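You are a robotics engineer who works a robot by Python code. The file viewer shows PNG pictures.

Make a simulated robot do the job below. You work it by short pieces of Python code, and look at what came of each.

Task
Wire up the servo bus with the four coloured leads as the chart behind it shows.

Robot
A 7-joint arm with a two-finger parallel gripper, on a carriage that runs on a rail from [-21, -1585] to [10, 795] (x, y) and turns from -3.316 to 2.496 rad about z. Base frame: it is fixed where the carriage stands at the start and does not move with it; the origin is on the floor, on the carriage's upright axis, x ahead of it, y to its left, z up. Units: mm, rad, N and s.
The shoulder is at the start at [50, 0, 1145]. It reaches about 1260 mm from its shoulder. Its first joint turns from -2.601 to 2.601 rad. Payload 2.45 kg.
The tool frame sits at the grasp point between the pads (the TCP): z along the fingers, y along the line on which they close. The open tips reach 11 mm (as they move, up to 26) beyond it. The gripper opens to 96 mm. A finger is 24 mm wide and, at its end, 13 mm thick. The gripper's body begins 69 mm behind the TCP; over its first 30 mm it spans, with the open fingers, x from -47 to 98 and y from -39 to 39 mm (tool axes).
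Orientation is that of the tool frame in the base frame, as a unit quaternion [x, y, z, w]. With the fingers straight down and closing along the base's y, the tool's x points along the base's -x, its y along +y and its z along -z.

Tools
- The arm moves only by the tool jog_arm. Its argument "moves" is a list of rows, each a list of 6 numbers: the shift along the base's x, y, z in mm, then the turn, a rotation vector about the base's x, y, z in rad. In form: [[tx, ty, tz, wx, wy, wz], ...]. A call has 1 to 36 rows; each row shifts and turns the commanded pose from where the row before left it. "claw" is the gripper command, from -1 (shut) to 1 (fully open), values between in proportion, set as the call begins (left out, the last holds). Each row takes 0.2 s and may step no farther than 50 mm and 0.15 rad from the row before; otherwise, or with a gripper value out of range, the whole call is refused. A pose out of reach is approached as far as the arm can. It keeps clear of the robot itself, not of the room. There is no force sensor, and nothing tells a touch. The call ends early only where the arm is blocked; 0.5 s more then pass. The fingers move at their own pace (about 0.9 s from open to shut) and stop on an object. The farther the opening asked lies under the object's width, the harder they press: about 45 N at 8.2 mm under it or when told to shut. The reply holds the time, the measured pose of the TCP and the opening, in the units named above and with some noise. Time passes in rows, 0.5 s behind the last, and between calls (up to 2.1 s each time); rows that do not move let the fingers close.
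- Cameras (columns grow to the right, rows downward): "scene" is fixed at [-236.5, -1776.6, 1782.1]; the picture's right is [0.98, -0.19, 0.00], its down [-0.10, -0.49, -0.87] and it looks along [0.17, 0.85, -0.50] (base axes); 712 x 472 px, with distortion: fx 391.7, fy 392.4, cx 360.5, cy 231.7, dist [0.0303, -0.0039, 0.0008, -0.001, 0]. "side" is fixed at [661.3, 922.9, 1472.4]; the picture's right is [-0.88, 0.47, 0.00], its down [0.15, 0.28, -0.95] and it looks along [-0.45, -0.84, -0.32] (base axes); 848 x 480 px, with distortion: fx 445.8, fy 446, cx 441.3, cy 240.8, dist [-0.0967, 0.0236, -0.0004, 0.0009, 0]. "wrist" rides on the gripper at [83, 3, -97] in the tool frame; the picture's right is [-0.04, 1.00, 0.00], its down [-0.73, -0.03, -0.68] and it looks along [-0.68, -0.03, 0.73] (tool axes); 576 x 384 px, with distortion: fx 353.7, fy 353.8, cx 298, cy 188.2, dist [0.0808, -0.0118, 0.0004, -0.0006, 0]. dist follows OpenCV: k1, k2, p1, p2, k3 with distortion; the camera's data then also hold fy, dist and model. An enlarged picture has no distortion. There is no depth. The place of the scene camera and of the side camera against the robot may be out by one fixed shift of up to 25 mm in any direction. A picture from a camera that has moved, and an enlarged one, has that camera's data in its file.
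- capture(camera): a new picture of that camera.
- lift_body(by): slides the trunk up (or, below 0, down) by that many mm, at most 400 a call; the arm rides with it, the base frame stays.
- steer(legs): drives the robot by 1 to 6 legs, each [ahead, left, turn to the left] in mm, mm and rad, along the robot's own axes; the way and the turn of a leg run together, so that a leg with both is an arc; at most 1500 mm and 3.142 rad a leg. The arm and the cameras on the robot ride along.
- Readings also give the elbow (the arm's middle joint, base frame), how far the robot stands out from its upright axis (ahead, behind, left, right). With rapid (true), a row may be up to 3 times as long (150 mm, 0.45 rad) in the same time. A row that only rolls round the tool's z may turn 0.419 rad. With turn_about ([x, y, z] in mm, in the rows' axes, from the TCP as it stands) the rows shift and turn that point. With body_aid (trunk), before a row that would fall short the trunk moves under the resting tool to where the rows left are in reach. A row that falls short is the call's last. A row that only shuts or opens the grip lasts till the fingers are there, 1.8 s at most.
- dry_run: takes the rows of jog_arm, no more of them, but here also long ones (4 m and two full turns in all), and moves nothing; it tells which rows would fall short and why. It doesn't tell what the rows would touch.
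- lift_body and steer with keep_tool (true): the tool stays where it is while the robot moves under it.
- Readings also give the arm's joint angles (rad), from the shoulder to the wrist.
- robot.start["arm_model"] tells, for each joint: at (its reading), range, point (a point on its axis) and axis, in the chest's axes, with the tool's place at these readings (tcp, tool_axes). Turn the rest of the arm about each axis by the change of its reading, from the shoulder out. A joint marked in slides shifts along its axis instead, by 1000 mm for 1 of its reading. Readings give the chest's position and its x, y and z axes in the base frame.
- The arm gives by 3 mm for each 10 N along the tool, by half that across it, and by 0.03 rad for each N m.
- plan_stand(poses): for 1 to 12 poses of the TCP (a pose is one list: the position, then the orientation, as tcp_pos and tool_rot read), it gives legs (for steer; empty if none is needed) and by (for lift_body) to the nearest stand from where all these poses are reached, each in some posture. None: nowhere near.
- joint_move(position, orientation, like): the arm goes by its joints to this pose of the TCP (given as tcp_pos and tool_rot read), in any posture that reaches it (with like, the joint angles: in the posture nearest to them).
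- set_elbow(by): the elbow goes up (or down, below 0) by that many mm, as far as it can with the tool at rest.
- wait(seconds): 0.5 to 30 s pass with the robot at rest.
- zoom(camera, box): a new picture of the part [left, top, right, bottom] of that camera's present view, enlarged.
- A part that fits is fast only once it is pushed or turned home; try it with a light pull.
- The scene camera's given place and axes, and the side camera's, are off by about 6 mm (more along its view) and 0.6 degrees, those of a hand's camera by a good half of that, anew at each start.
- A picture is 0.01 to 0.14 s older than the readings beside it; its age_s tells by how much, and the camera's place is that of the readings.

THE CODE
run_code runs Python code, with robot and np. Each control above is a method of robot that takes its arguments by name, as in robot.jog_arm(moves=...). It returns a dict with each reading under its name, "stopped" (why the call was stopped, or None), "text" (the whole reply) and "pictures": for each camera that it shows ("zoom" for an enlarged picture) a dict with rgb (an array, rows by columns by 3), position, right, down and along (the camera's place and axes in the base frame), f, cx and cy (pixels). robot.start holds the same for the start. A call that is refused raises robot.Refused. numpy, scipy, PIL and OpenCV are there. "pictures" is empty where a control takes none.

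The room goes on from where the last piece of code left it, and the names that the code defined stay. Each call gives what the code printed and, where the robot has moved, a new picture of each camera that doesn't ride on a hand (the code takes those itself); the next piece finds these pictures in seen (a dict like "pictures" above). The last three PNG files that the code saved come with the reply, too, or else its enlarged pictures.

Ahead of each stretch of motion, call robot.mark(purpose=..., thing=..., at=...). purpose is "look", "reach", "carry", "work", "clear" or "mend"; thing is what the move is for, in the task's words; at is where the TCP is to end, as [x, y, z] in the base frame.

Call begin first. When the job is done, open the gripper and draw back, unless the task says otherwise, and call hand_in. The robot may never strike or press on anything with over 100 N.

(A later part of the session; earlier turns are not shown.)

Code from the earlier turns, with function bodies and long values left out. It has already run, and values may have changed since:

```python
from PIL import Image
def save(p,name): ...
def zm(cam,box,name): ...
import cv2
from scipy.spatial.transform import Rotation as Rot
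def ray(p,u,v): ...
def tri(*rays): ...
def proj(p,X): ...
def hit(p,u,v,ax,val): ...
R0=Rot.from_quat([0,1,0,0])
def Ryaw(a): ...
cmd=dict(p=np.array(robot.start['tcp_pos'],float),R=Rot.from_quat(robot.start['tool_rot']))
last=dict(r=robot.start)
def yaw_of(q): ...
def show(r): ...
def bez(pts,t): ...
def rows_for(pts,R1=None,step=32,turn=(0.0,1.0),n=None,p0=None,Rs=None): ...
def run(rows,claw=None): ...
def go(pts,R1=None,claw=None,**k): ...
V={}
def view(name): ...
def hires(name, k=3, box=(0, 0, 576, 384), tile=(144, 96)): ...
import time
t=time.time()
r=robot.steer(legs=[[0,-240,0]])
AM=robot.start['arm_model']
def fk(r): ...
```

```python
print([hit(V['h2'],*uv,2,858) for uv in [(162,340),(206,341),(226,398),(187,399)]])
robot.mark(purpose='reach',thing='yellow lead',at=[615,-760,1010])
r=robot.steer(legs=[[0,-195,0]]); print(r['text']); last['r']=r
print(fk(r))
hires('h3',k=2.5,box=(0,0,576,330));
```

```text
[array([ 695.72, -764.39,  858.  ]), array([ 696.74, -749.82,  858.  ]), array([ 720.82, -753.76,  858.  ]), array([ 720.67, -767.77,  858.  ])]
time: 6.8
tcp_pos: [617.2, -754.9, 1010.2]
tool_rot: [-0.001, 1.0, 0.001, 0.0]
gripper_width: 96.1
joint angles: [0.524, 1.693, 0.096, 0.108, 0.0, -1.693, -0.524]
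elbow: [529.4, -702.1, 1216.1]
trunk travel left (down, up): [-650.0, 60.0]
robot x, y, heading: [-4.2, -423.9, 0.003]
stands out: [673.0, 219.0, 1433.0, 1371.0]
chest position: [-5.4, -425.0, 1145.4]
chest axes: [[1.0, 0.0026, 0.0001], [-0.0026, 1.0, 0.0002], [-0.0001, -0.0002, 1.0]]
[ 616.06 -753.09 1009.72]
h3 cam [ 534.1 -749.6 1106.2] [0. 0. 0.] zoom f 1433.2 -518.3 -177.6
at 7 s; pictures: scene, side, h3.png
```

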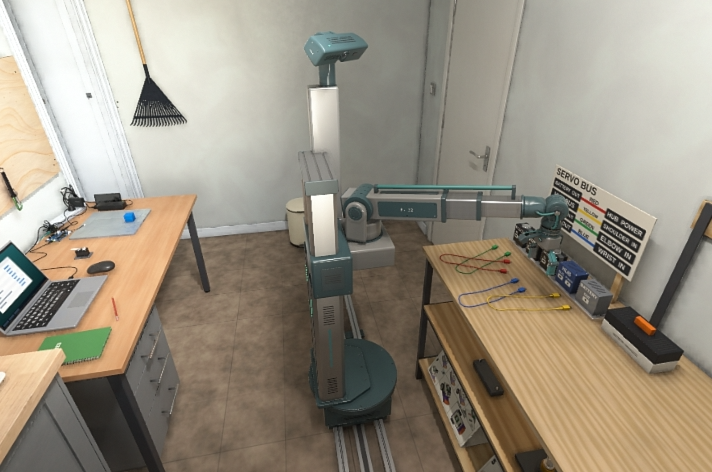

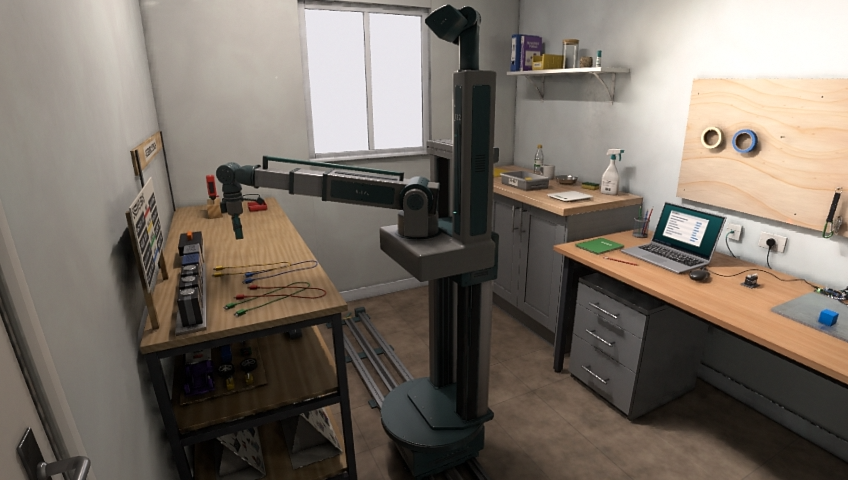

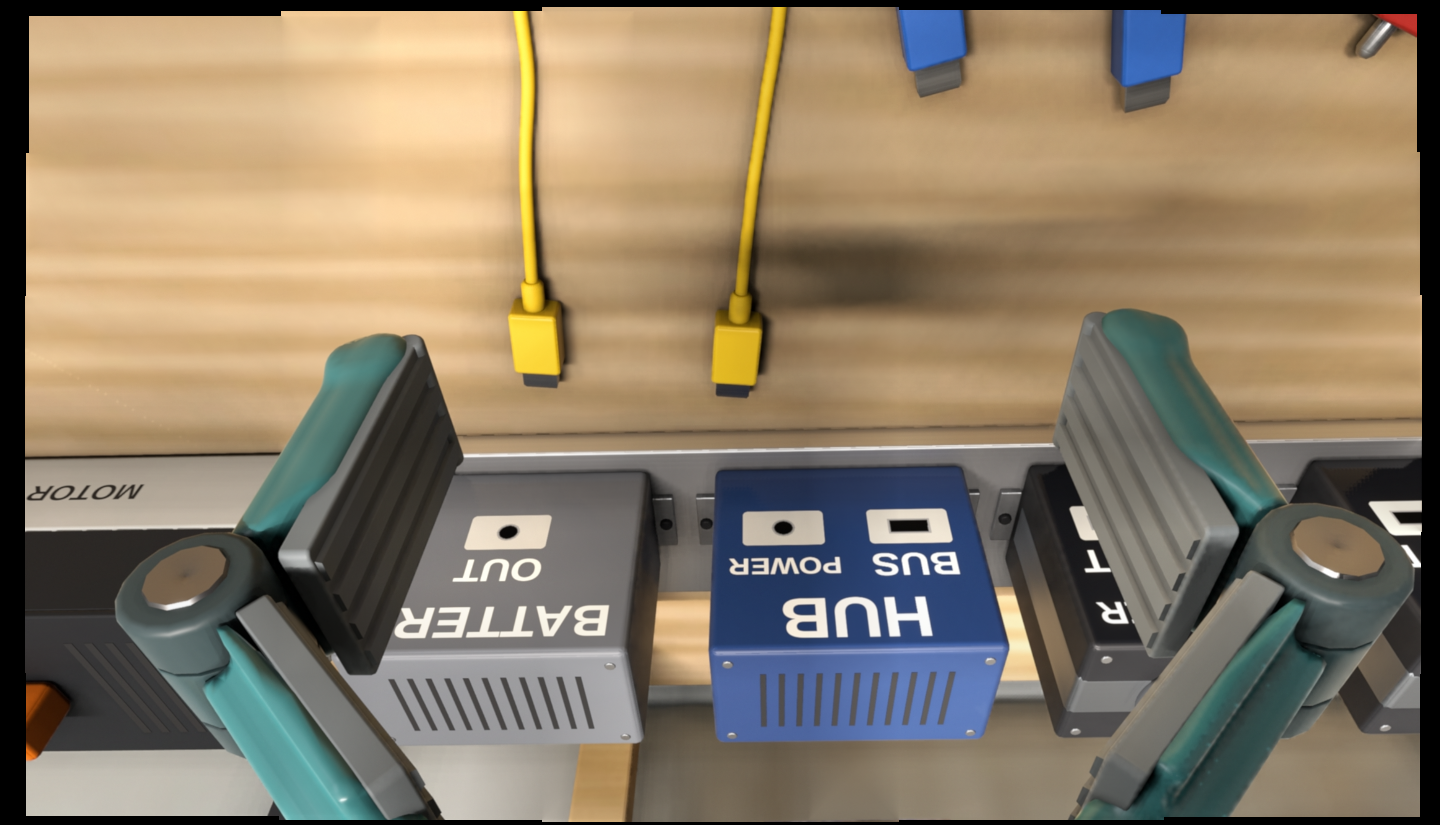

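```python
from scipy.optimize import least_squares
def wz(name,box):
    p=robot.zoom(camera='wrist',box=[int(b) for b in box])['pictures']['zoom']
    p.update(tcp=np.array(last['r']['tcp_pos']),q=np.array(last['r']['tool_rot']),cmd=cmd['p'].copy(),cmdR=cmd['R']); V[name]=p; save(p,name+'.png'); return p
wz('z3a',[246,106,342,170]); wz('z3b',[166,102,262,166])
def blob(p,u,v,r=8,bright=True):
    g=p['rgb'].astype(float); g=g.min(2) if bright else -g.max(2)
    for _ in range(3):
        u0,v0=int(round(u)),int(round(v)); w=g[v0-r:v0+r+1,u0-r:u0+r+1]
        yy,xx=np.mgrid[-r:r+1,-r:r+1]; ring=np.hypot(xx,yy)>r-1.5; ring&=np.hypot(xx,yy)<=r
        bg=np.median(w[ring]); pk=np.percentile(w[np.hypot(xx,yy)<r*0.4],50)
        m=np.clip((w-bg)/(pk-bg)*2-0.5,0,1)*(np.hypot(xx,yy)<=r-1)
        u,v=u0+(m*xx).sum()/m.sum(),v0+(m*yy).sum()/m.sum()
    return np.array([u,v])
obs={ # module, front/rear, side
'hF+':dict(h2=(397,661),h3=(990,661)),'hR+':dict(h2=(432,742),h3=(970,733)),'hF-':dict(h2=(139,675),h3=(727,665)),'hR-':dict(h2=(199,745),h3=(732,736)),
'bR+':dict(h2=(95,746),h3=(626,737)),'bF+':dict(h3=(610,666)),
'sF-':dict(h2=(507,671),h3=(1106,660)),'sR-':dict(h2=(532,740),h3=(1076,731)),'sF+':dict(h2=(721,667)),'sR+':dict(h2=(727,738),h1=(69,892)),
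'wF-':dict(h2=(839,665),h1=(118,807)),'wR-':dict(h2=(830,736),h1=(194,890),h3=(1385,728)),'wF+':dict(h2=(1058,661)),'wR+':dict(h2=(1032,733)),
'eF-':dict(h1=(511,802)),'eF+':dict(h1=(769,798),h2=(1399,657)),'eR+':dict(h1=(785,883)),'eR-':dict(h1=(551,886))}
OB={}
for k,d in obs.items():
    OB[k]={n:blob(V[n],*uv,r=9 if n=='h1' else 7) for n,uv in d.items()}
    s={n:(OB[k][n]-d[n]).round(1).tolist() for n in d}
    print(k,s, tri(*[ray(V[n],*uv) for n,uv in OB[k].items()]) if len(d)>1 else hit(V[list(d)[0]],*list(OB[k].values())[0],2,942.5))
```

```text
hF+ {'h2': [-0.0, -1.2], 'h3': [-0.2, -0.1]} (array([ 766.28, -682.26,  942.08]), [2.364368551926939, 2.3643685519269093])
hR+ {'h2': [-2.3, -0.9], 'h3': [-0.3, -0.7]} (array([ 808.43, -683.19,  943.96]), [0.524008893865972, 0.5240088938658504])
hF- {'h2': [-0.1, 0.7], 'h3': [-0.1, -0.7]} (array([ 765.47, -764.3 ,  943.93]), [0.5082441241725922, 0.5082441241725117])
hR- {'h2': [-1.2, 0.2], 'h3': [-0.7, -0.9]} (array([ 807.5 , -764.99,  943.85]), [0.38039989483917724, 0.3803998948390038])
bR+ {'h2': [1.1, 0.7], 'h3': [-0.3, 0.3]} (array([ 807.67, -801.63,  943.59]), [0.5128906376240936, 0.512890637623844])
bF+ {'h3': [0.2, 0.5]} [ 768.12 -801.49  942.5 ]
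sF- {'h2': [-0.2, -1.2], 'h3': [0.1, -0.7]} (array([ 766.95, -646.69,  944.22]), [0.532356994663551, 0.5323569946635521])
sR- {'h2': [0.2, -0.5], 'h3': [-1.0, -0.0]} (array([ 808.83, -647.32,  944.04]), [0.546110803260282, 0.5461108032604002])
sF+ {'h2': [0.6, -0.5]} [ 769.57 -579.11  942.5 ]
sR+ {'h2': [0.2, -1.1], 'h1': [0.3, 0.4]} (array([ 811.58, -579.67,  942.77]), [0.264018924197605, 0.264018924197395])
wF- {'h2': [0.4, -0.3], 'h1': [0.7, 1.0]} (array([ 769.95, -541.97,  942.94]), [0.23195467478271622, 0.23195467478257142])
wR- {'h2': [4.0, -0.7], 'h1': [-0.1, 0.7], 'h3': [-0.2, -0.5]} (array([ 811.41, -542.2 ,  943.55]), [0.6932975052230872, 0.21856979138876953, 0.6630606727682481])
wF+ {'h2': [-0.3, 0.3]} [ 771.3  -473.49  942.5 ]
wR+ {'h2': [-0.1, -0.3]} [ 813.3  -474.12  942.5 ]
eF- {'h1': [0.3, 0.2]} [ 772.47 -437.21  942.5 ]
eF+ {'h1': [-0.2, 0.3], 'h2': [0.0, -1.1]} (array([ 772.02, -368.47,  943.33]), [0.1347608876631183, 0.13476088766322888])
eR+ {'h1': [-0.5, -0.1]} [ 815.61 -369.23  942.5 ]
eR- {'h1': [-0.2, -0.0]} [ 814.6  -437.69  942.5 ]
at 7 s; pictures: z3a.png, z3b.png
```

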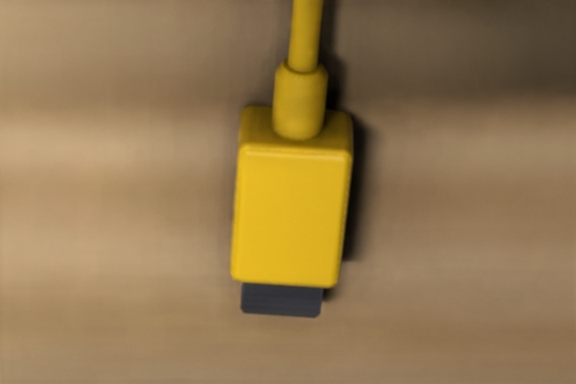

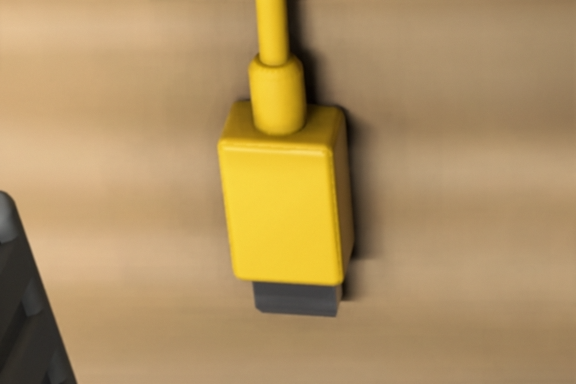

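```python
from scipy.ndimage import map_coordinates, gaussian_filter, gaussian_filter1d
def edge_pts(g,a,b,rng=4,n=12,t0=0.18,t1=0.82,sign=0):
    a=np.array(a,float);b=np.array(b,float); d=(b-a)/np.linalg.norm(b-a); nr=np.array([-d[1],d[0]])
    s=np.arange(-rng,rng+.01,0.25); out=[]
    for t in np.linspace(t0,t1,n):
        c=a+(b-a)*t; pr=np.mean([map_coordinates(g,[(c[1]+o*d[1]+s*nr[1]),(c[0]+o*d[0]+s*nr[0])],order=1,mode='nearest') for o in(-1,0,1)],0)
        gr=gaussian_filter1d(pr,3,order=1,mode='nearest'); gr=np.abs(gr) if sign==0 else gr*sign
        i=np.argmax(gr)
        if 0<i<len(s)-1:
            dl=0.5*(gr[i-1]-gr[i+1])/(gr[i-1]-2*gr[i]+gr[i+1]); out.append(c+nr*(s[i]+dl*0.25))
    return np.array(out)
def fitline(Pp):
    for _ in range(2):
        m=Pp.mean(0); n=np.linalg.svd(Pp-m)[2][1]; e=np.abs((Pp-m)@n); Pp=Pp[e<=max(0.4,2.5*np.median(e))]
    m=Pp.mean(0); n=np.linalg.svd(Pp-m)[2][1]
    return np.r_[n,-n@m]
def quad(p,c,rng=4):
    g=p['rgb'].astype(float).min(2); c=[np.array(x,float) for x in c]
    for it in range(2):
        L=[fitline(edge_pts(g,c[i],c[(i+1)%4],rng,sign=1)) for i in range(4)]
        c=[np.cross(L[i-1],L[i]) for i in range(4)]; c=[x[:2]/x[2] for x in c]
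    return np.array(c)
# corners clockwise in picture: (low z,-y),(low z,+y),(high z,+y),(high z,-y)
FR={('eIN','h1'):[(694,617),(775,615),(774,657),(687,659)],('eOUT','h1'):[(568,619),(649,617),(644,659),(557,661)],
('sOUT','h2'):[(543,517),(611,516),(607,551),(537,552)],('sIN','h2'):[(649,515),(717,514),(717,548),(646,550)],('wOUT','h2'):[(836,512),(904,511),(909,545),(838,546)],('wIN','h2'):[(942,510),(1011,509),(1019,543),(948,544)],
('bOUT','h3'):[(472,515),(552,514),(546,548),(463,550)],('hPOW','h3'):[(743,511),(823,510),(824,545),(742,546)],('hBUS','h3'):[(866,509),(946,508),(953,543),(869,544)]}
FQ={k:quad(V[k[1]],c) for k,c in FR.items()}
for k in FQ: print(k,(FQ[k]-FR[k]).round(1).ravel().tolist())
for k,n in [('hF+','h2'),('hR+','h2'),('wR-','h2')]: OB[k][n]=np.array(obs[k][n],float)+[0,-0.5]
SK=['eIN','eOUT','wIN','wOUT','sIN','sOUT','hBUS','hPOW','bOUT']; SC=['e+','e-','w+','w-','s+','s-','h+','h-','b+']
def cam_adj(p,he,dp):
    Rc=np.stack([p['right'],p['down'],p['along']],1); u,_,vt=np.linalg.svd(Rc); Rc=u@vt
    Rc=Rot.from_rotvec(dp[3:]).as_matrix()@Rc@Rot.from_rotvec(he).as_matrix()
    q=dict(p); q.update(position=np.array(p['position'])+dp[:3],right=Rc[:,0],down=Rc[:,1],along=Rc[:,2]); return q
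def pj(p,X):
    X=np.atleast_2d(X)-p['position']; z=X@p['along']
    return np.stack([X@p['right']/z*p['f']+p['cx'],X@p['down']/z*p['f']+p['cy']],1)
def unpack(x,views):
    d=dict(he=x[0:3],xf=x[3],psi=x[4],zs=x[5],zt=x[6],d0=x[7],d1=x[8],hw=x[9],hw2=x[10],hh=x[11],ys=dict(zip(SK,x[12:21])),yc=dict(zip(SC,x[21:30])))
    d['dp']={n:x[30+6*i:36+6*i] for i,n in enumerate(views)}; return d
def B2W(d,X):
    X=np.atleast_2d(np.array(X,float)); c,s=np.cos(d['psi']),np.sin(d['psi']); y=X[:,1]+620
    return np.stack([d['xf']+c*X[:,0]-s*y,-620+s*X[:,0]+c*y,X[:,2]],1)
def frame3(d,k):
    w=d['hw2'] if k[0] in 'hb' else d['hw']; y=d['ys'][k]; z=d['zs']; h=d['hh']
    return B2W(d,[[0,y-w,z-h],[0,y+w,z-h],[0,y+w,z+h],[0,y-w,z+h]])
def screw3(d,k): return B2W(d,[d['d0'] if k[1]=='F' else d['d1'],d['yc'][k[0]+k[2]],d['zt']])
def ba(views,x0):
    def res(x):
        d=unpack(x,views); C={n:cam_adj(V[n],d['he'],d['dp'][n]) for n in views}; r=[]
        for k,o in OB.items():
            for n,uv in o.items():
                if n in C: r+=list((pj(C[n],screw3(d,k))[0]-uv)/0.6)
        for (k,n),q in FQ.items():
            if n in C: r+=list(((pj(C[n],frame3(d,k))-q)/0.6).ravel())
        for n in views: r+=list(d['dp'][n][:3]/0.8)+list(d['dp'][n][3:]/0.002)
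        r+=list(d['he']/0.006); return np.array(r)
    s=least_squares(res,x0,loss='soft_l1',x_scale='jac'); print('rms',np.sqrt(np.mean(s.fun**2)),'max',np.abs(s.fun).max()); return s.x,unpack(s.x,views)
views=['h1','h2','h3']
x0=np.r_[0,0,0,762,-0.015,900,943,6,48,11,13,8,[-385,-422,-490,-527,-595,-632,-701,-745,-840],[-368,-437,-473,-542,-579,-647,-683,-765,-801],np.zeros(18)]
XB,D=ba(views,x0)
for k,v in D.items(): print(k,v if not isinstance(v,dict) else {a:np.round(b,4 if k=='dp' else 2).tolist() for a,b in v.items()}, np.round(v,4).tolist() if k=='he' else '')
for k in SK: print(k,frame3(D,k).mean(0))
```

```text
('eIN', 'h1') [0.4, -0.0, 0.2, 0.6, -3.6, -0.5, -0.6, -1.0]
('eOUT', 'h1') [0.8, 0.3, 0.2, 0.8, -4.5, -0.2, -1.1, -0.7]
('sOUT', 'h2') [1.3, 0.2, 0.4, 0.0, -0.9, -0.8, -0.6, -0.5]
('sIN', 'h2') [0.1, 0.2, -0.4, 0.0, -1.7, 0.1, -0.7, -0.5]
('wOUT', 'h2') [-0.8, -0.3, -0.8, -0.6, 0.4, -0.4, 0.8, -0.1]
('wIN', 'h2') [-0.6, -0.3, -1.2, -0.7, 1.3, -0.4, 1.2, -0.1]
('bOUT', 'h3') [1.4, 0.7, -0.0, 0.4, -1.6, 0.2, -0.3, -0.4]
('hPOW', 'h3') [-1.0, 0.1, -1.0, -0.3, 1.0, -0.8, -0.1, -0.5]
('hBUS', 'h3') [-1.1, -0.0, -0.7, -0.3, 0.2, -0.8, 0.7, -0.6]
rms 1.640633104725836 max 18.64311178687634
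he [-0. -0.  0.] [-0.0014, -0.0015, 0.0]
xf 768.4272719348555 
psi -0.014651836402308686 
zs 885.2516596902468 
zt 943.9054833645002 
d0 0.014674876976510154 
d1 42.02971954713586 
hw 12.533670961455664 
hw2 14.697903043435378 
hh 8.517125747071605 
ys {'eIN': -385.46, 'eOUT': -424.58, 'wIN': -486.95, 'wOUT': -526.05, 'sIN': -595.0, 'sOUT': -634.08, 'hBUS': -700.5, 'hPOW': -745.71, 'bOUT': -845.45} 
yc {'e+': -368.96, 'e-': -437.11, 'w+': -474.14, 'w-': -542.3, 's+': -579.28, 's-': -647.17, 'h+': -682.72, 'h-': -765.11, 'b+': -801.58} 
dp {'h1': [-0.1272, -0.0423, 0.0917, 0.0002, -0.0, -0.0005], 'h2': [0.1912, 0.0973, 0.3179, 0.0001, -0.0003, 0.0005], 'h3': [-0.0605, -0.0545, -0.4414, -0.0005, 0.0002, -0.0001]} 
eIN [ 771.86 -385.48  885.25]
eOUT [ 771.29 -424.6   885.25]
wIN [ 770.38 -486.96  885.25]
wOUT [ 769.8  -526.06  885.25]
sIN [ 768.79 -595.    885.25]
sOUT [ 768.22 -634.08  885.25]
hBUS [ 767.25 -700.5   885.25]
hPOW [ 766.59 -745.7   885.25]
bOUT [ 765.12 -845.43  885.25]
at 7 s; pictures: none, as the robot has not moved
```

```python
def report(D,views):
    C={n:cam_adj(V[n],D['he'],D['dp'][n]) for n in views}
    for k,o in OB.items():
        for n,uv in o.items():
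            if n in C:
                e=pj(C[n],screw3(D,k))[0]-uv
                if np.abs(e).max()>1.2: print(k,n,e)
    for (k,n),q in FQ.items():
        if n in C: print(k,n,(pj(C[n],frame3(D,k))-q).ravel())
report(D,views)
def crop(n,box,s,name):
    Image.fromarray(V[n]['rgb']).crop(box).resize(((box[2]-box[0])*s,(box[3]-box[1])*s),Image.BICUBIC).save(name)
crop('h2',(480,440,780,700),3,'c1.png'); crop('h3',(1280,440,1440,600),5,'c2.png'); crop('h1',(20,560,320,720),4,'c3.png')
```

```text
hF+ h2 [-1.44 11.19]
wR- h2 [3.83 0.04]
eIN h1 [ 0.01  0.01 -0.   -0.01 -0.04 -0.    0.03 -0.01]
eOUT h1 [ 0.03  0.03 -0.01  0.   -0.05  0.02  0.03 -0.02]
sOUT h2 [-0.04  0.07  0.03 -0.04  0.03 -0.01 -0.02  0.03]
sIN h2 [-0.05  0.03 -0.05 -0.04  0.09  0.03  0.01 -0.07]
wOUT h2 [-0.06 -0.02 -0.    0.02  0.07  0.02 -0.02 -0.05]
wIN h2 [-0.   -0.01 -0.05  0.04  0.01 -0.01  0.04  0.  ]
bOUT h3 [-0.1  -0.02  0.22 -0.1   0.11  0.41 -0.21  0.29]
hPOW h3 [ 0.12  0.06 -0.09  0.02 -0.09 -0.16  0.06 -0.1 ]
hBUS h3 [ 0.08  0.05 -0.05 -0.06 -0.07 -0.24  0.04 -0.07]
at 7 s; pictures: c1.png, c2.png, c3.png
```

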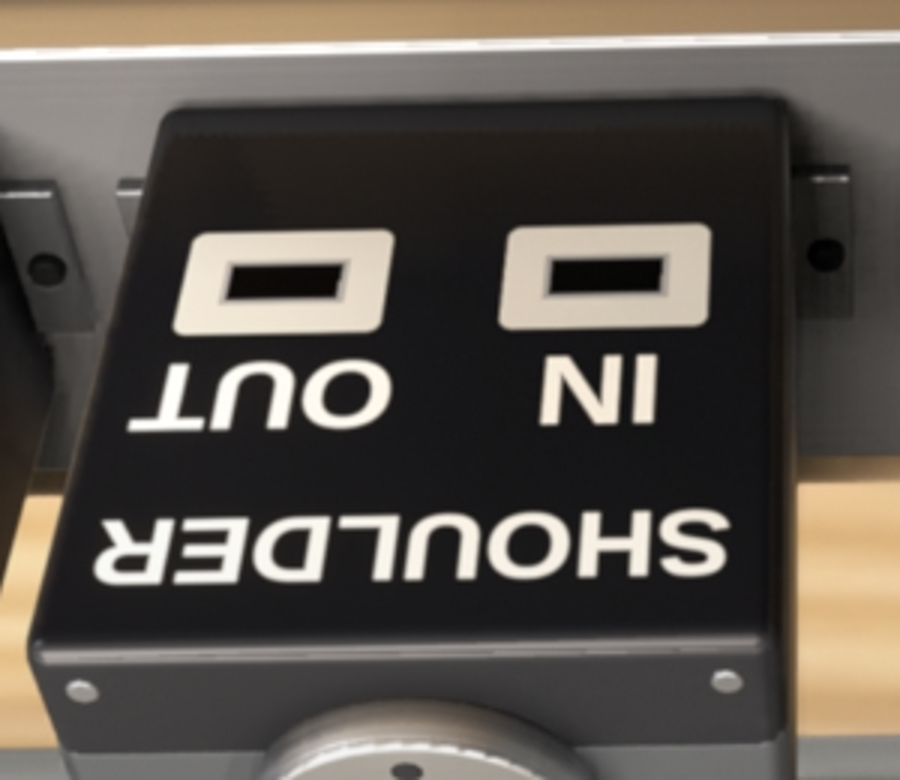

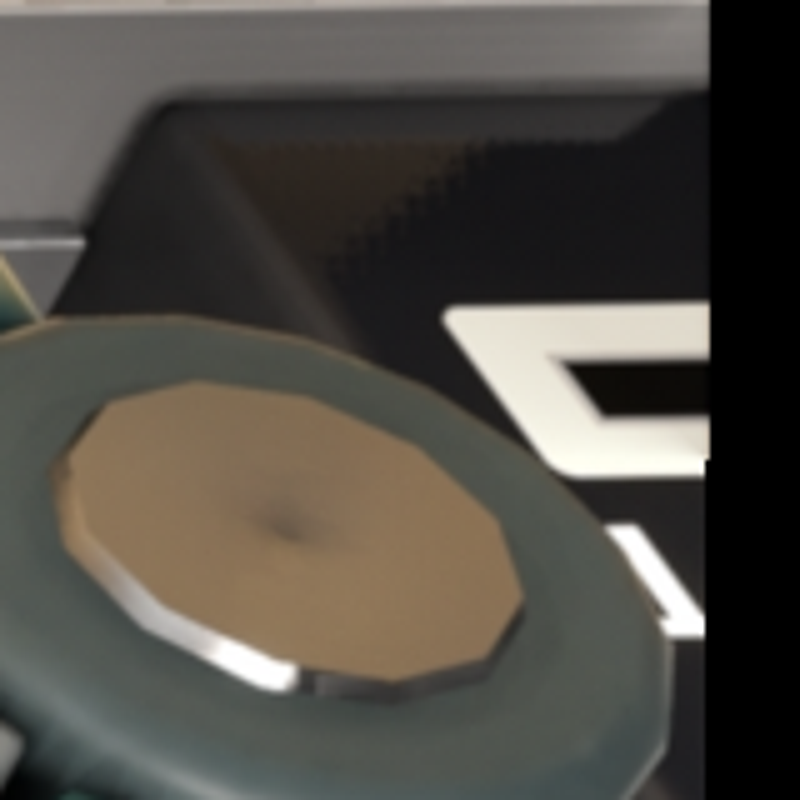

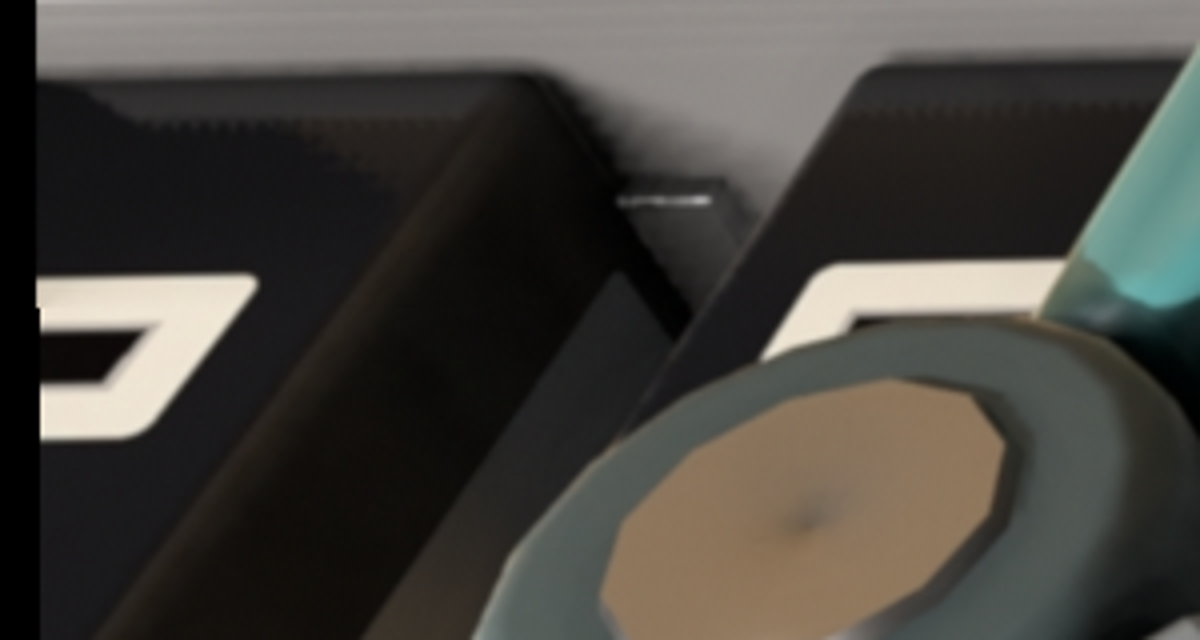

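```python
del OB['hF+']['h2']; del OB['wR-']['h2']
def corner(p,a,b,c,d=None,rng=3):
    g=p['rgb'].astype(float).min(2)
    l1=fitline(edge_pts(g,a,b,rng,sign=1)); l2=fitline(edge_pts(g,b,c,rng,sign=1)); x=np.cross(l1,l2); return x[:2]/x[2]
PC={}
PC[('wOUT','h3',0)]=corner(V['h3'],(1392,535),(1367,501),(1415,500))
PC[('sIN','h1',1)]=corner(V['h1'],(32,629),(86,628),(56,669))
PC[('sIN','h1',2)]=corner(V['h1'],(86,628),(56,669),(32,669.5))
print(PC)
def ba(views,x0):
    def res(x):
        d=unpack(x,views); C={n:cam_adj(V[n],d['he'],d['dp'][n]) for n in views}; r=[]
        for k,o in OB.items():
            for n,uv in o.items():
                if n in C: r+=list((pj(C[n],screw3(d,k))[0]-uv)/0.6)
        for (k,n),q in FQ.items():
            if n in C: r+=list(((pj(C[n],frame3(d,k))-q)/0.25).ravel())
        for (k,n,i),q in PC.items():
            if n in C: r+=list((pj(C[n],frame3(d,k))[i]-q)/0.4)
        for n in views: r+=list(d['dp'][n][:3]/0.8)+list(d['dp'][n][3:]/0.002)
        r+=list(d['he']/0.006); return np.array(r)
    s=least_squares(res,x0,loss='soft_l1',x_scale='jac'); print('rms',np.sqrt(np.mean(s.fun**2)),'max',np.abs(s.fun).max()); return s.x,unpack(s.x,views)
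def showD(D):
    for k,v in D.items(): print(k,np.round(v,4).tolist() if not isinstance(v,dict) else {a:np.round(b,4 if k=='dp' else 2).tolist() for a,b in v.items()})
    for k in SK: print(k,frame3(D,k).mean(0))
XB,D=ba(views,x0); showD(D)
```

```text
{('wOUT', 'h3', 0): array([1365.92,  500.94]), ('sIN', 'h1', 1): array([ 86.42, 628.07]), ('sIN', 'h1', 2): array([ 55.01, 668.78])}
rms 0.39144751138435724 max 2.6167798821250208
he [-0.0026, -0.0013, -0.0005]
xf 762.4308
psi -0.014
zs 891.5253
zt 944.2291
d0 6.2505
d1 48.3166
hw 12.1918
hw2 14.3089
hh 8.2754
ys {'eIN': -383.75, 'eOUT': -421.8, 'wIN': -488.84, 'wOUT': -526.87, 'sIN': -593.95, 'sOUT': -631.98, 'hBUS': -701.81, 'hPOW': -745.82, 'bOUT': -842.91}
yc {'e+': -368.78, 'e-': -436.87, 'w+': -473.91, 'w-': -541.99, 's+': -579.02, 's-': -646.96, 'h+': -682.79, 'h-': -764.96, 'b+': -801.48}
dp {'h1': [-0.1045, -0.112, 0.0772, 0.0004, 0.0002, -0.0003], 'h2': [0.1911, 0.2643, 0.2472, 0.0001, -0.0006, 0.0001], 'h3': [-0.0826, -0.1422, -0.3402, -0.0006, 0.0001, 0.0001]}
eIN [ 765.75 -383.77  891.53]
eOUT [ 765.21 -421.82  891.53]
wIN [ 764.27 -488.85  891.53]
wOUT [ 763.74 -526.88  891.53]
sIN [ 762.8  -593.95  891.53]
sOUT [ 762.26 -631.98  891.53]
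hBUS [ 761.28 -701.8   891.53]
hPOW [ 760.66 -745.8   891.53]
bOUT [ 759.3  -842.88  891.53]
at 7 s; pictures: none, as the robot has not moved
```

```python
wz('fl',[100,120,220,200]); wz('fr',[400,110,520,190])
hires('ff',k=4,box=(90,110,520,285),tile=(144,96));
```

```text
ff cam [ 534.1 -749.6 1106.2] [0. 0. 0.] zoom f 1428.4 -304.4 -3.0
at 7 s; pictures: fl.png, fr.png, ff.png
```

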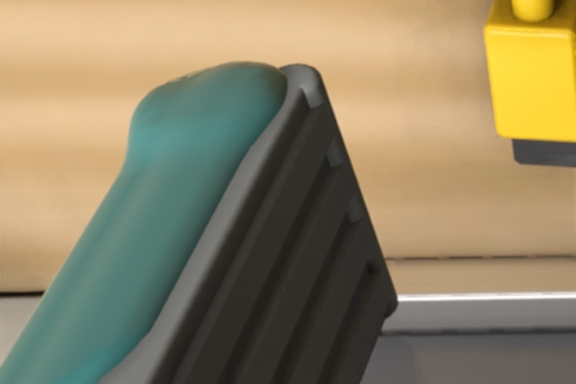

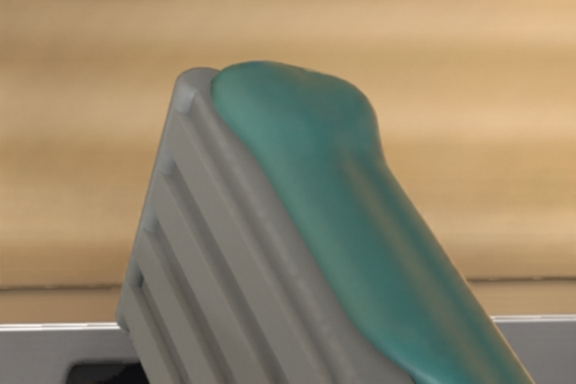

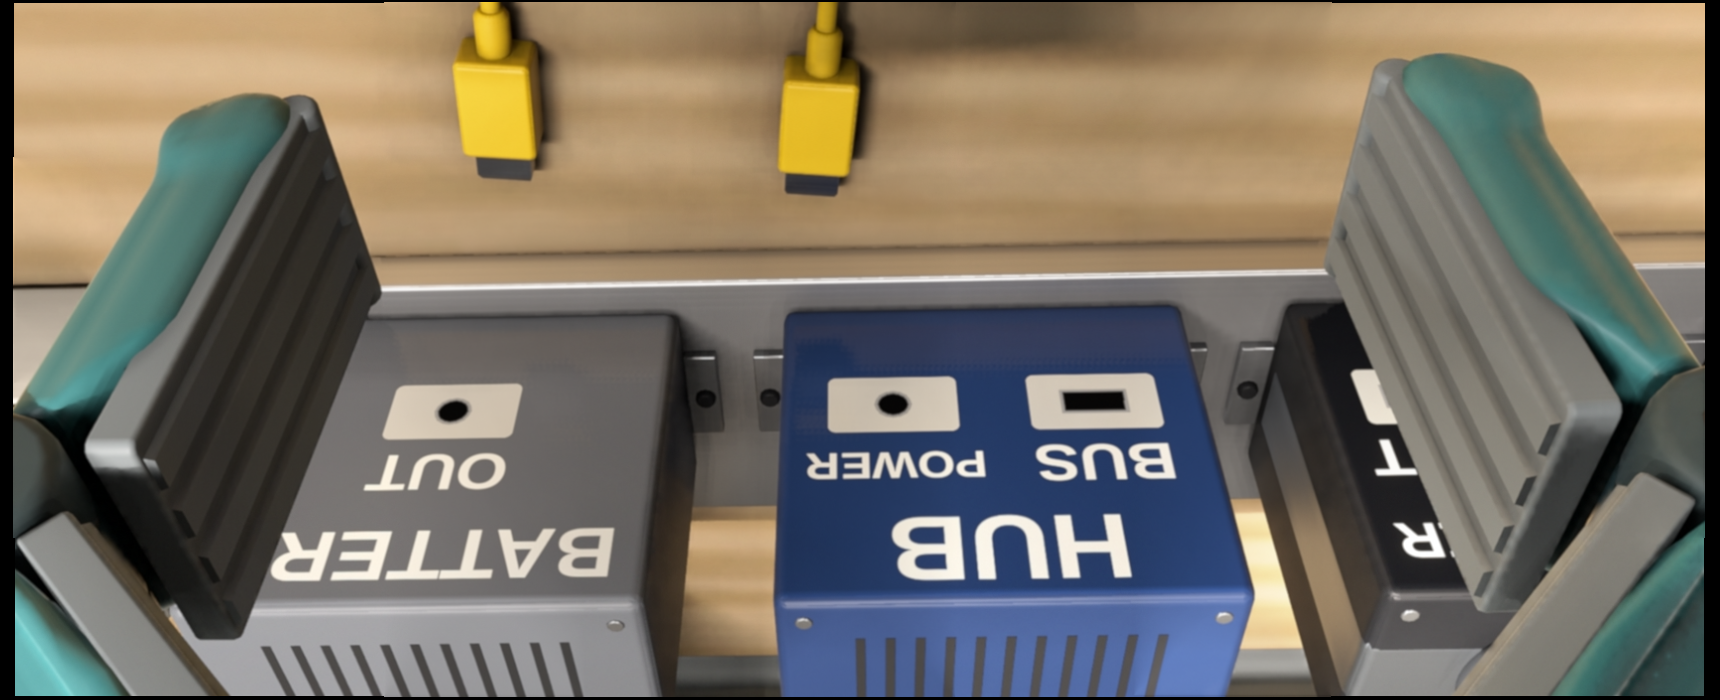

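```python
C=cam_adj(V['ff'],D['he'],np.zeros(6))
for nm,a,b in [('near tip',(314,100),(1371,66)),('far tip',(383,298),(1323,268)),('far base',(242,638),(1481,610)),('near base',(135,452),(1570,415))]:
    o1,d1=ray(C,*a); o2,d2=ray(C,*b); dy=np.array([0.0026*96.1,96.1,0])
    X,e=tri((o1+dy/2,d1),(o2-dy/2,d2)); print(nm,X-C['position'],e)
# nominal
p=robot.start['pictures']['wrist']; print('nominal tcp-cam',np.array(robot.start['tcp_pos'])-p['position'])
# plug silhouettes
from scipy.spatial import ConvexHull
def cmask(p,col):
    h=cv2.cvtColor(p['rgb'],cv2.COLOR_RGB2HSV).astype(float); H,Sa,Va=h[...,0]*2,h[...,1]/255,h[...,2]/255
    if col=='y': return (H>36)&(H<62)&(Sa>0.68)&(Va>0.25)
    if col=='r': return ((H<12)|(H>345))&(Sa>0.55)&(Va>0.2)
    if col=='g': return (H>100)&(H<155)&(Sa>0.38)&(Va>0.15)
    if col=='b': return (H>205)&(H<235)&(Sa>0.5)&(Va>0.2)
for n in ['z3a','z3b']: Image.fromarray((cmask(V[n],'y')*255).astype(np.uint8)).save(n+'m.png')
Image.fromarray((cmask(V['h2'],'y')*80+cmask(V['h2'],'r')*130+cmask(V['h2'],'g')*190+cmask(V['h2'],'b')*250).astype(np.uint8)).save('m.png')
```

```text
near tip [  72.17   -2.5  -108.39] [0.076478433931346, 0.07647843393165557]
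far tip [  96.16   -2.21 -107.99] [0.2423963723479069, 0.24239637234804517]
far base [ 92.35  -1.98 -63.95] [0.09446295796317793, 0.09446295796340687]
near base [ 70.36  -2.12 -63.88] [0.08080689142700155, 0.08080689142719309]
nominal tcp-cam [ 82.4  -3.3 -96.8]
at 7 s; pictures: z3am.png, z3bm.png, m.png
```

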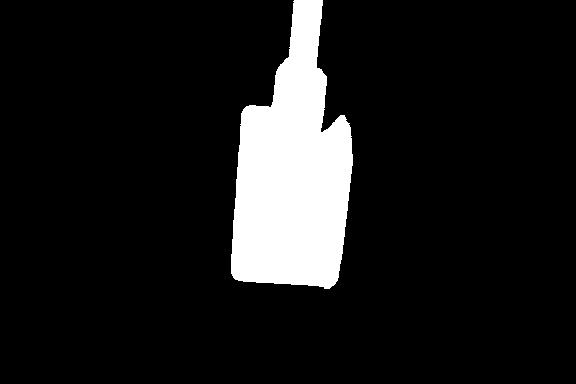

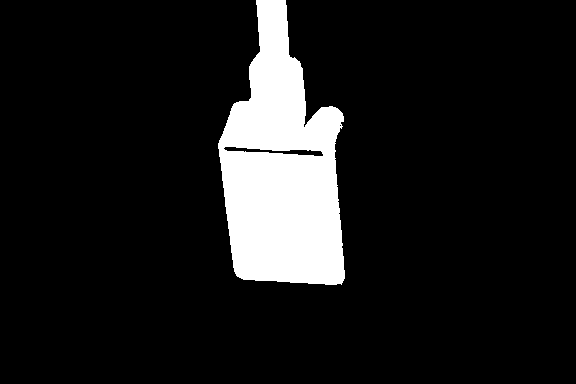

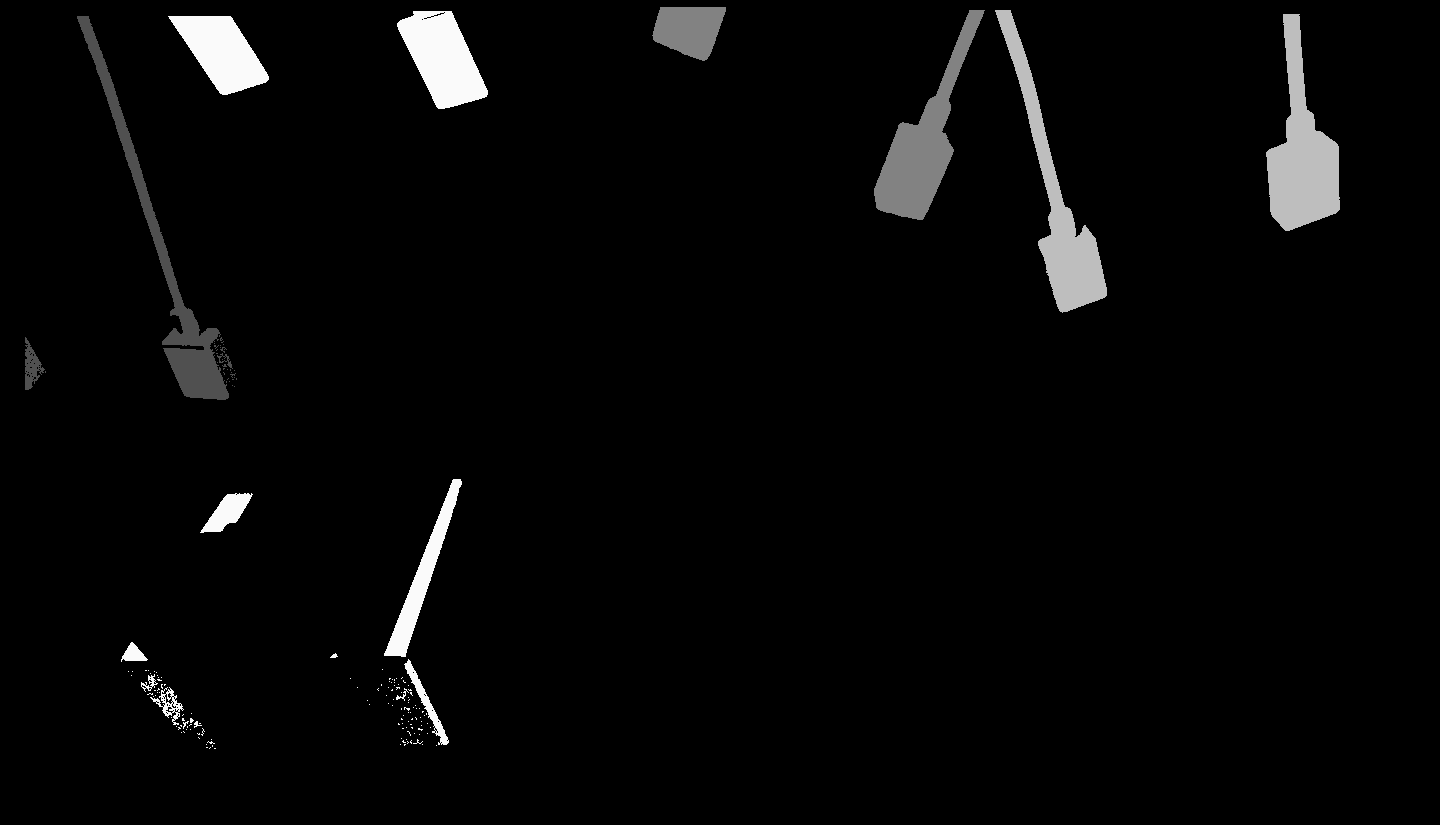

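```python
from scipy.ndimage import distance_transform_edt as edt
def cmask(p,col):
    im=cv2.GaussianBlur(p['rgb'],(0,0),0.7).astype(np.float32)/255
    h=cv2.cvtColor(im,cv2.COLOR_RGB2HSV); H,Sa,Va=h[...,0],h[...,1],h[...,2]
    if col=='y': m=(H>35)&(H<62)&(Sa>0.66)&(Va>0.12)
    if col=='r': m=((H<14)|(H>345))&(Sa>0.55)&(Va>0.1)
    if col=='g': m=(H>85)&(H<155)&(Sa>0.36)&(Va>0.08)
    if col=='b': m=(H>205)&(H<235)&(Sa>0.42)&(Va>0.1)
    return cv2.morphologyEx(m.astype(np.uint8),cv2.MORPH_CLOSE,np.ones((5,5),np.uint8))>0
def sdf(m): return np.where(m,-(edt(m)-0.5),edt(~m)-0.5)
sph=np.array([[np.cos(a)*np.cos(b),np.sin(a)*np.cos(b),np.sin(b)] for a in np.linspace(0,2*np.pi,16,endpoint=False) for b in np.linspace(-1.4,1.4,7)])
def Rp(pose): return Rot.from_euler('ZYX',pose[3:6]).as_matrix()   # yaw, pitch (nose down +), roll
def box_pts(dim,r=1.0):
    L,W,H=dim; c=np.array([[a,b,c_] for a in(-L+r,-r) for b in(-W/2+r,W/2-r) for c_ in(-H/2+r,H/2-r)])
    return (c[:,None]+sph[None]*r).reshape(-1,3)      # origin: centre of the body's front face
def outline(C,pose,dim,n=90):
    uv=pj(C,box_pts(dim)@Rp(pose).T+pose[:3]); h=uv[ConvexHull(uv).vertices]; h=np.r_[h,h[:1]]
    s=np.r_[0,np.cumsum(np.linalg.norm(np.diff(h,axis=0),axis=1))]
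    c=h.mean(0); t=np.linspace(0,s[-1],400,endpoint=False); q=np.stack([np.interp(t,s,h[:,0]),np.interp(t,s,h[:,1])],1)
    return q
def mask_contour(C,col,pose,dim,band):
    m=cmask(C,col); cs=cv2.findContours(m.astype(np.uint8),cv2.RETR_EXTERNAL,cv2.CHAIN_APPROX_NONE)[0]
    Pp=np.concatenate([c[:,0] for c in cs]).astype(float)
    d=hull_d(C,pose,dim,Pp); sc=C['f']/np.linalg.norm(pose[:3]-C['position'])
    Pp=Pp[np.abs(d)<band*sc]
    a,b=pj(C,np.array([[-dim[0],0,0],[-dim[0]-25,0,0]])@Rp(pose).T+pose[:3]); t=np.clip((Pp-a)@(b-a)/((b-a)@(b-a)),0,1)
    Pp=Pp[np.linalg.norm(Pp-a-t[:,None]*(b-a),axis=1)>4.6*sc]
    H,W=m.shape; ok=(Pp[:,0]>2)&(Pp[:,1]>2)&(Pp[:,0]<W-3)&(Pp[:,1]<H-3); return Pp[ok][::2],sc
def hull_d(C,pose,dim,Pp):
    uv=pj(C,box_pts(dim)@Rp(pose).T+pose[:3]); e=ConvexHull(uv).equations
    return (Pp@e[:,:2].T+e[:,2]).max(1)+0.5
def camv(n): return cam_adj(V[n],D['he'],D['dp'].get(V[n].get('same',n),np.zeros(6)))
V['z3a']['same']='h3'; V['z3b']['same']='h3'; V['ff']['same']='h3'
def fit_plug(col,names,pose,dim,free=(0,1,2,3),fdim=False,bands=(3,1.5,0.8)):
    pose=np.array(pose,float); dim=np.array(dim,float); Cs=[camv(n) if isinstance(n,str) else n for n in names]; free=list(free)
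    for band in bands:
        K=[mask_contour(C,col,pose,dim,band) for C in Cs]
        def res(x):
            p=pose.copy(); p[free]=x[:len(free)]; dm=x[len(free):] if fdim else dim
            return np.concatenate([hull_d(C,p,dm,Pp)/sc for C,(Pp,sc) in zip(Cs,K)])
        s=least_squares(res,np.r_[pose[free],dim] if fdim else pose[free],loss='cauchy',f_scale=0.2,x_scale='jac',diff_step=None)
        pose[free]=s.x[:len(free)]
        if fdim: dim=s.x[len(free):]
    print(col,'pose',pose[:3].round(2).tolist(),pose[3:].round(4).tolist(),'dim',dim.round(2).tolist(),'med',np.median(np.abs(s.fun)).round(3),len(s.fun))
    return pose,dim
dim0=[24,15,11]
for nm,col,ns,p0 in [('yA','y',['h2','z3a'],[722,-760.5,852,-0.1,0,0]),('gA','g',['h1','h2'],[670,-397,852,0.4,0,0]),('rA','r',['h1','h2'],[661,-520,852,-0.25,0,0]),('gB','g',['h1','h2'],[697,-459,852,0.4,0,0])]:
    print(nm); fit_plug(col,ns,p0,dim0,fdim=True,bands=(5,3,1.5,0.8)); fit_plug(col,ns,p0,dim0,free=range(6),fdim=True,bands=(5,3,1.5,0.8))
```

```text
yA
y pose [722.52, -761.69, 853.24] [-0.1265, 0.0, 0.0] dim [24.2, 15.95, 10.65] med 0.078 340
y pose [722.42, -761.75, 853.24] [-0.1322, -0.004, -0.03] dim [24.02, 15.72, 10.93] med 0.085 344
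gA
g pose [669.61, -395.56, 853.14] [0.3988, 0.0, 0.0] dim [23.48, 15.36, 11.53] med 0.096 252
g pose [669.58, -395.57, 853.16] [0.3986, -0.0013, -0.0288] dim [23.5, 15.26, 11.73] med 0.083 253
rA
r pose [662.0, -520.59, 853.36] [-0.2894, 0.0, 0.0] dim [23.38, 15.52, 11.86] med 0.119 269
r pose [662.01, -520.72, 852.87] [-0.298, 0.0403, -0.0041] dim [23.44, 15.43, 11.99] med 0.094 270
gB
g pose [696.29, -458.14, 853.18] [0.4006, 0.0, 0.0] dim [23.56, 15.52, 11.39] med 0.095 223
g pose [696.24, -458.26, 853.04] [0.3935, 0.0093, -0.0449] dim [23.47, 15.19, 11.86] med 0.092 223
at 7 s; pictures: none, as the robot has not moved
```

```python
zm('scene',[527,222,575,280],'g4'); zm('side',[215,195,265,245],'g5')
Image.open('g2.png').crop((200,260,420,440)).resize((1100,900),Image.BICUBIC).save('g6.png')
```

```text
g4 (475, 712, 3) 3224.8 -1203.3 79.9
g5 (482, 848, 3) 4182.5 2355.1 440.5
at 7 s; pictures: g4.png, g5.png, g6.png
```

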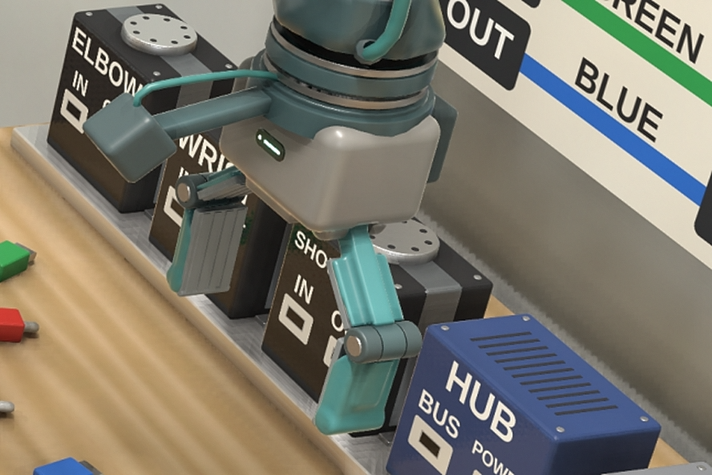

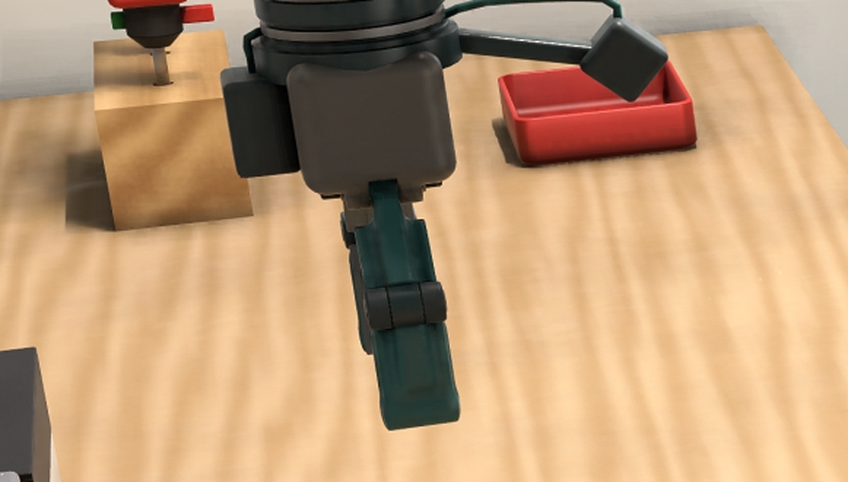

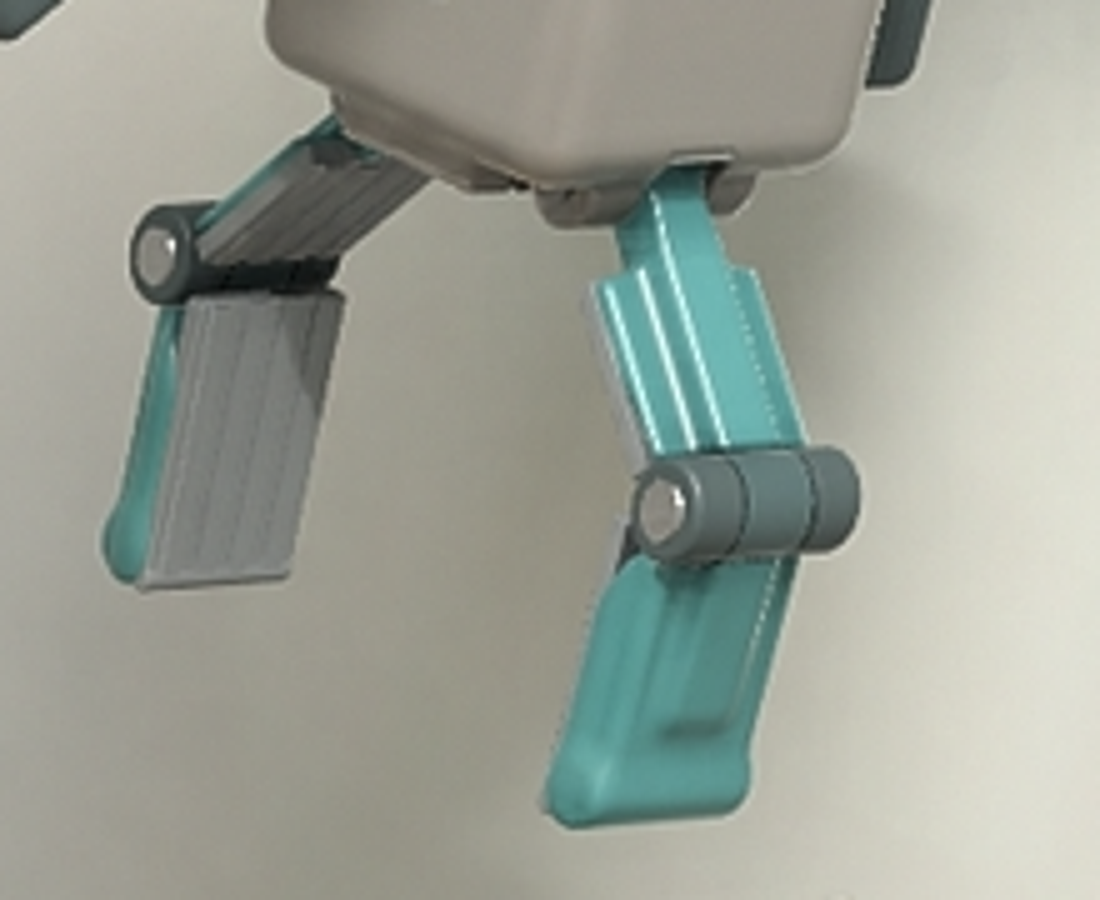

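```python
def Rc_of(C): return np.stack([C['right'],C['down'],C['along']],1)
_C=cam_adj(V['ff'],D['he'],np.zeros(6)); _Rt=Rot.from_quat(V['ff']['q']).as_matrix()
T_c=Rc_of(_C).T@np.array([83.0,-2.2,-97.2])      # TCP in camera axes
R_ct=np.mean([Rc_of(cam_adj(V[n],D['he'],np.zeros(6))).T@Rot.from_quat(V[n]['q']).as_matrix() for n in['h1','h2','h3']],0); u,_,vt=np.linalg.svd(R_ct); R_ct=u@vt
def tool_of(C): Rc=Rc_of(C); return C['position']+Rc@T_c, Rot.from_matrix(Rc@R_ct)
for n in['h1','h2','h3']: p_,R_=tool_of(camv(n)); print(n,p_,(R_*R0.inv()).as_rotvec().round(4).tolist(),V[n]['tcp'])
cmd['p'],_=tool_of(camv('h3')); cmd['R']=Ryaw(-0.002)
BACK=16.5
def claw(w): return w/48-1
def grasp_xy(pose): return pose[:2]-BACK*np.array([np.cos(pose[3]),np.sin(pose[3])])
PL={}
PL['yA']=np.array([722.5,-761.7,853.2,-0.127,0,0])
g=grasp_xy(PL['yA']); print(g)
robot.mark(purpose='reach',thing='yellow lead, first plug',at=[g[0],g[1],875])
r=go([[g[0]-10,g[1],965],[g[0],g[1],900]],Ryaw(PL['yA'][3]),claw=claw(28),step=24)
hires('p1',k=3,box=(60,0,540,330));
```

```text
h1 [ 622.17 -328.55 1009.15] [0.0018, -0.0007, -0.0002] [ 622.8 -331.1 1010.6]
h2 [ 618.18 -564.1  1008.94] [0.0026, 0.0002, -0.0014] [ 619.4 -565.2 1010.4]
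h3 [ 617.01 -751.99 1008.66] [0.0014, 0.0002, 0.0015] [ 617.2 -754.9 1010.2]
[ 706.13 -759.61]
t 8.7 tcp [705.5, -761.4, 900.3] cmd [706.1, -759.6, 900.0] rot err [0.0001, 0.002, 0.0069] w 27.8 stopped None
p1 cam [ 623.4 -748.5  996.9] [0. 0. 0.] zoom f 1429.6 -380.0 -178.8
at 9 s; pictures: scene, side, p1.png
```

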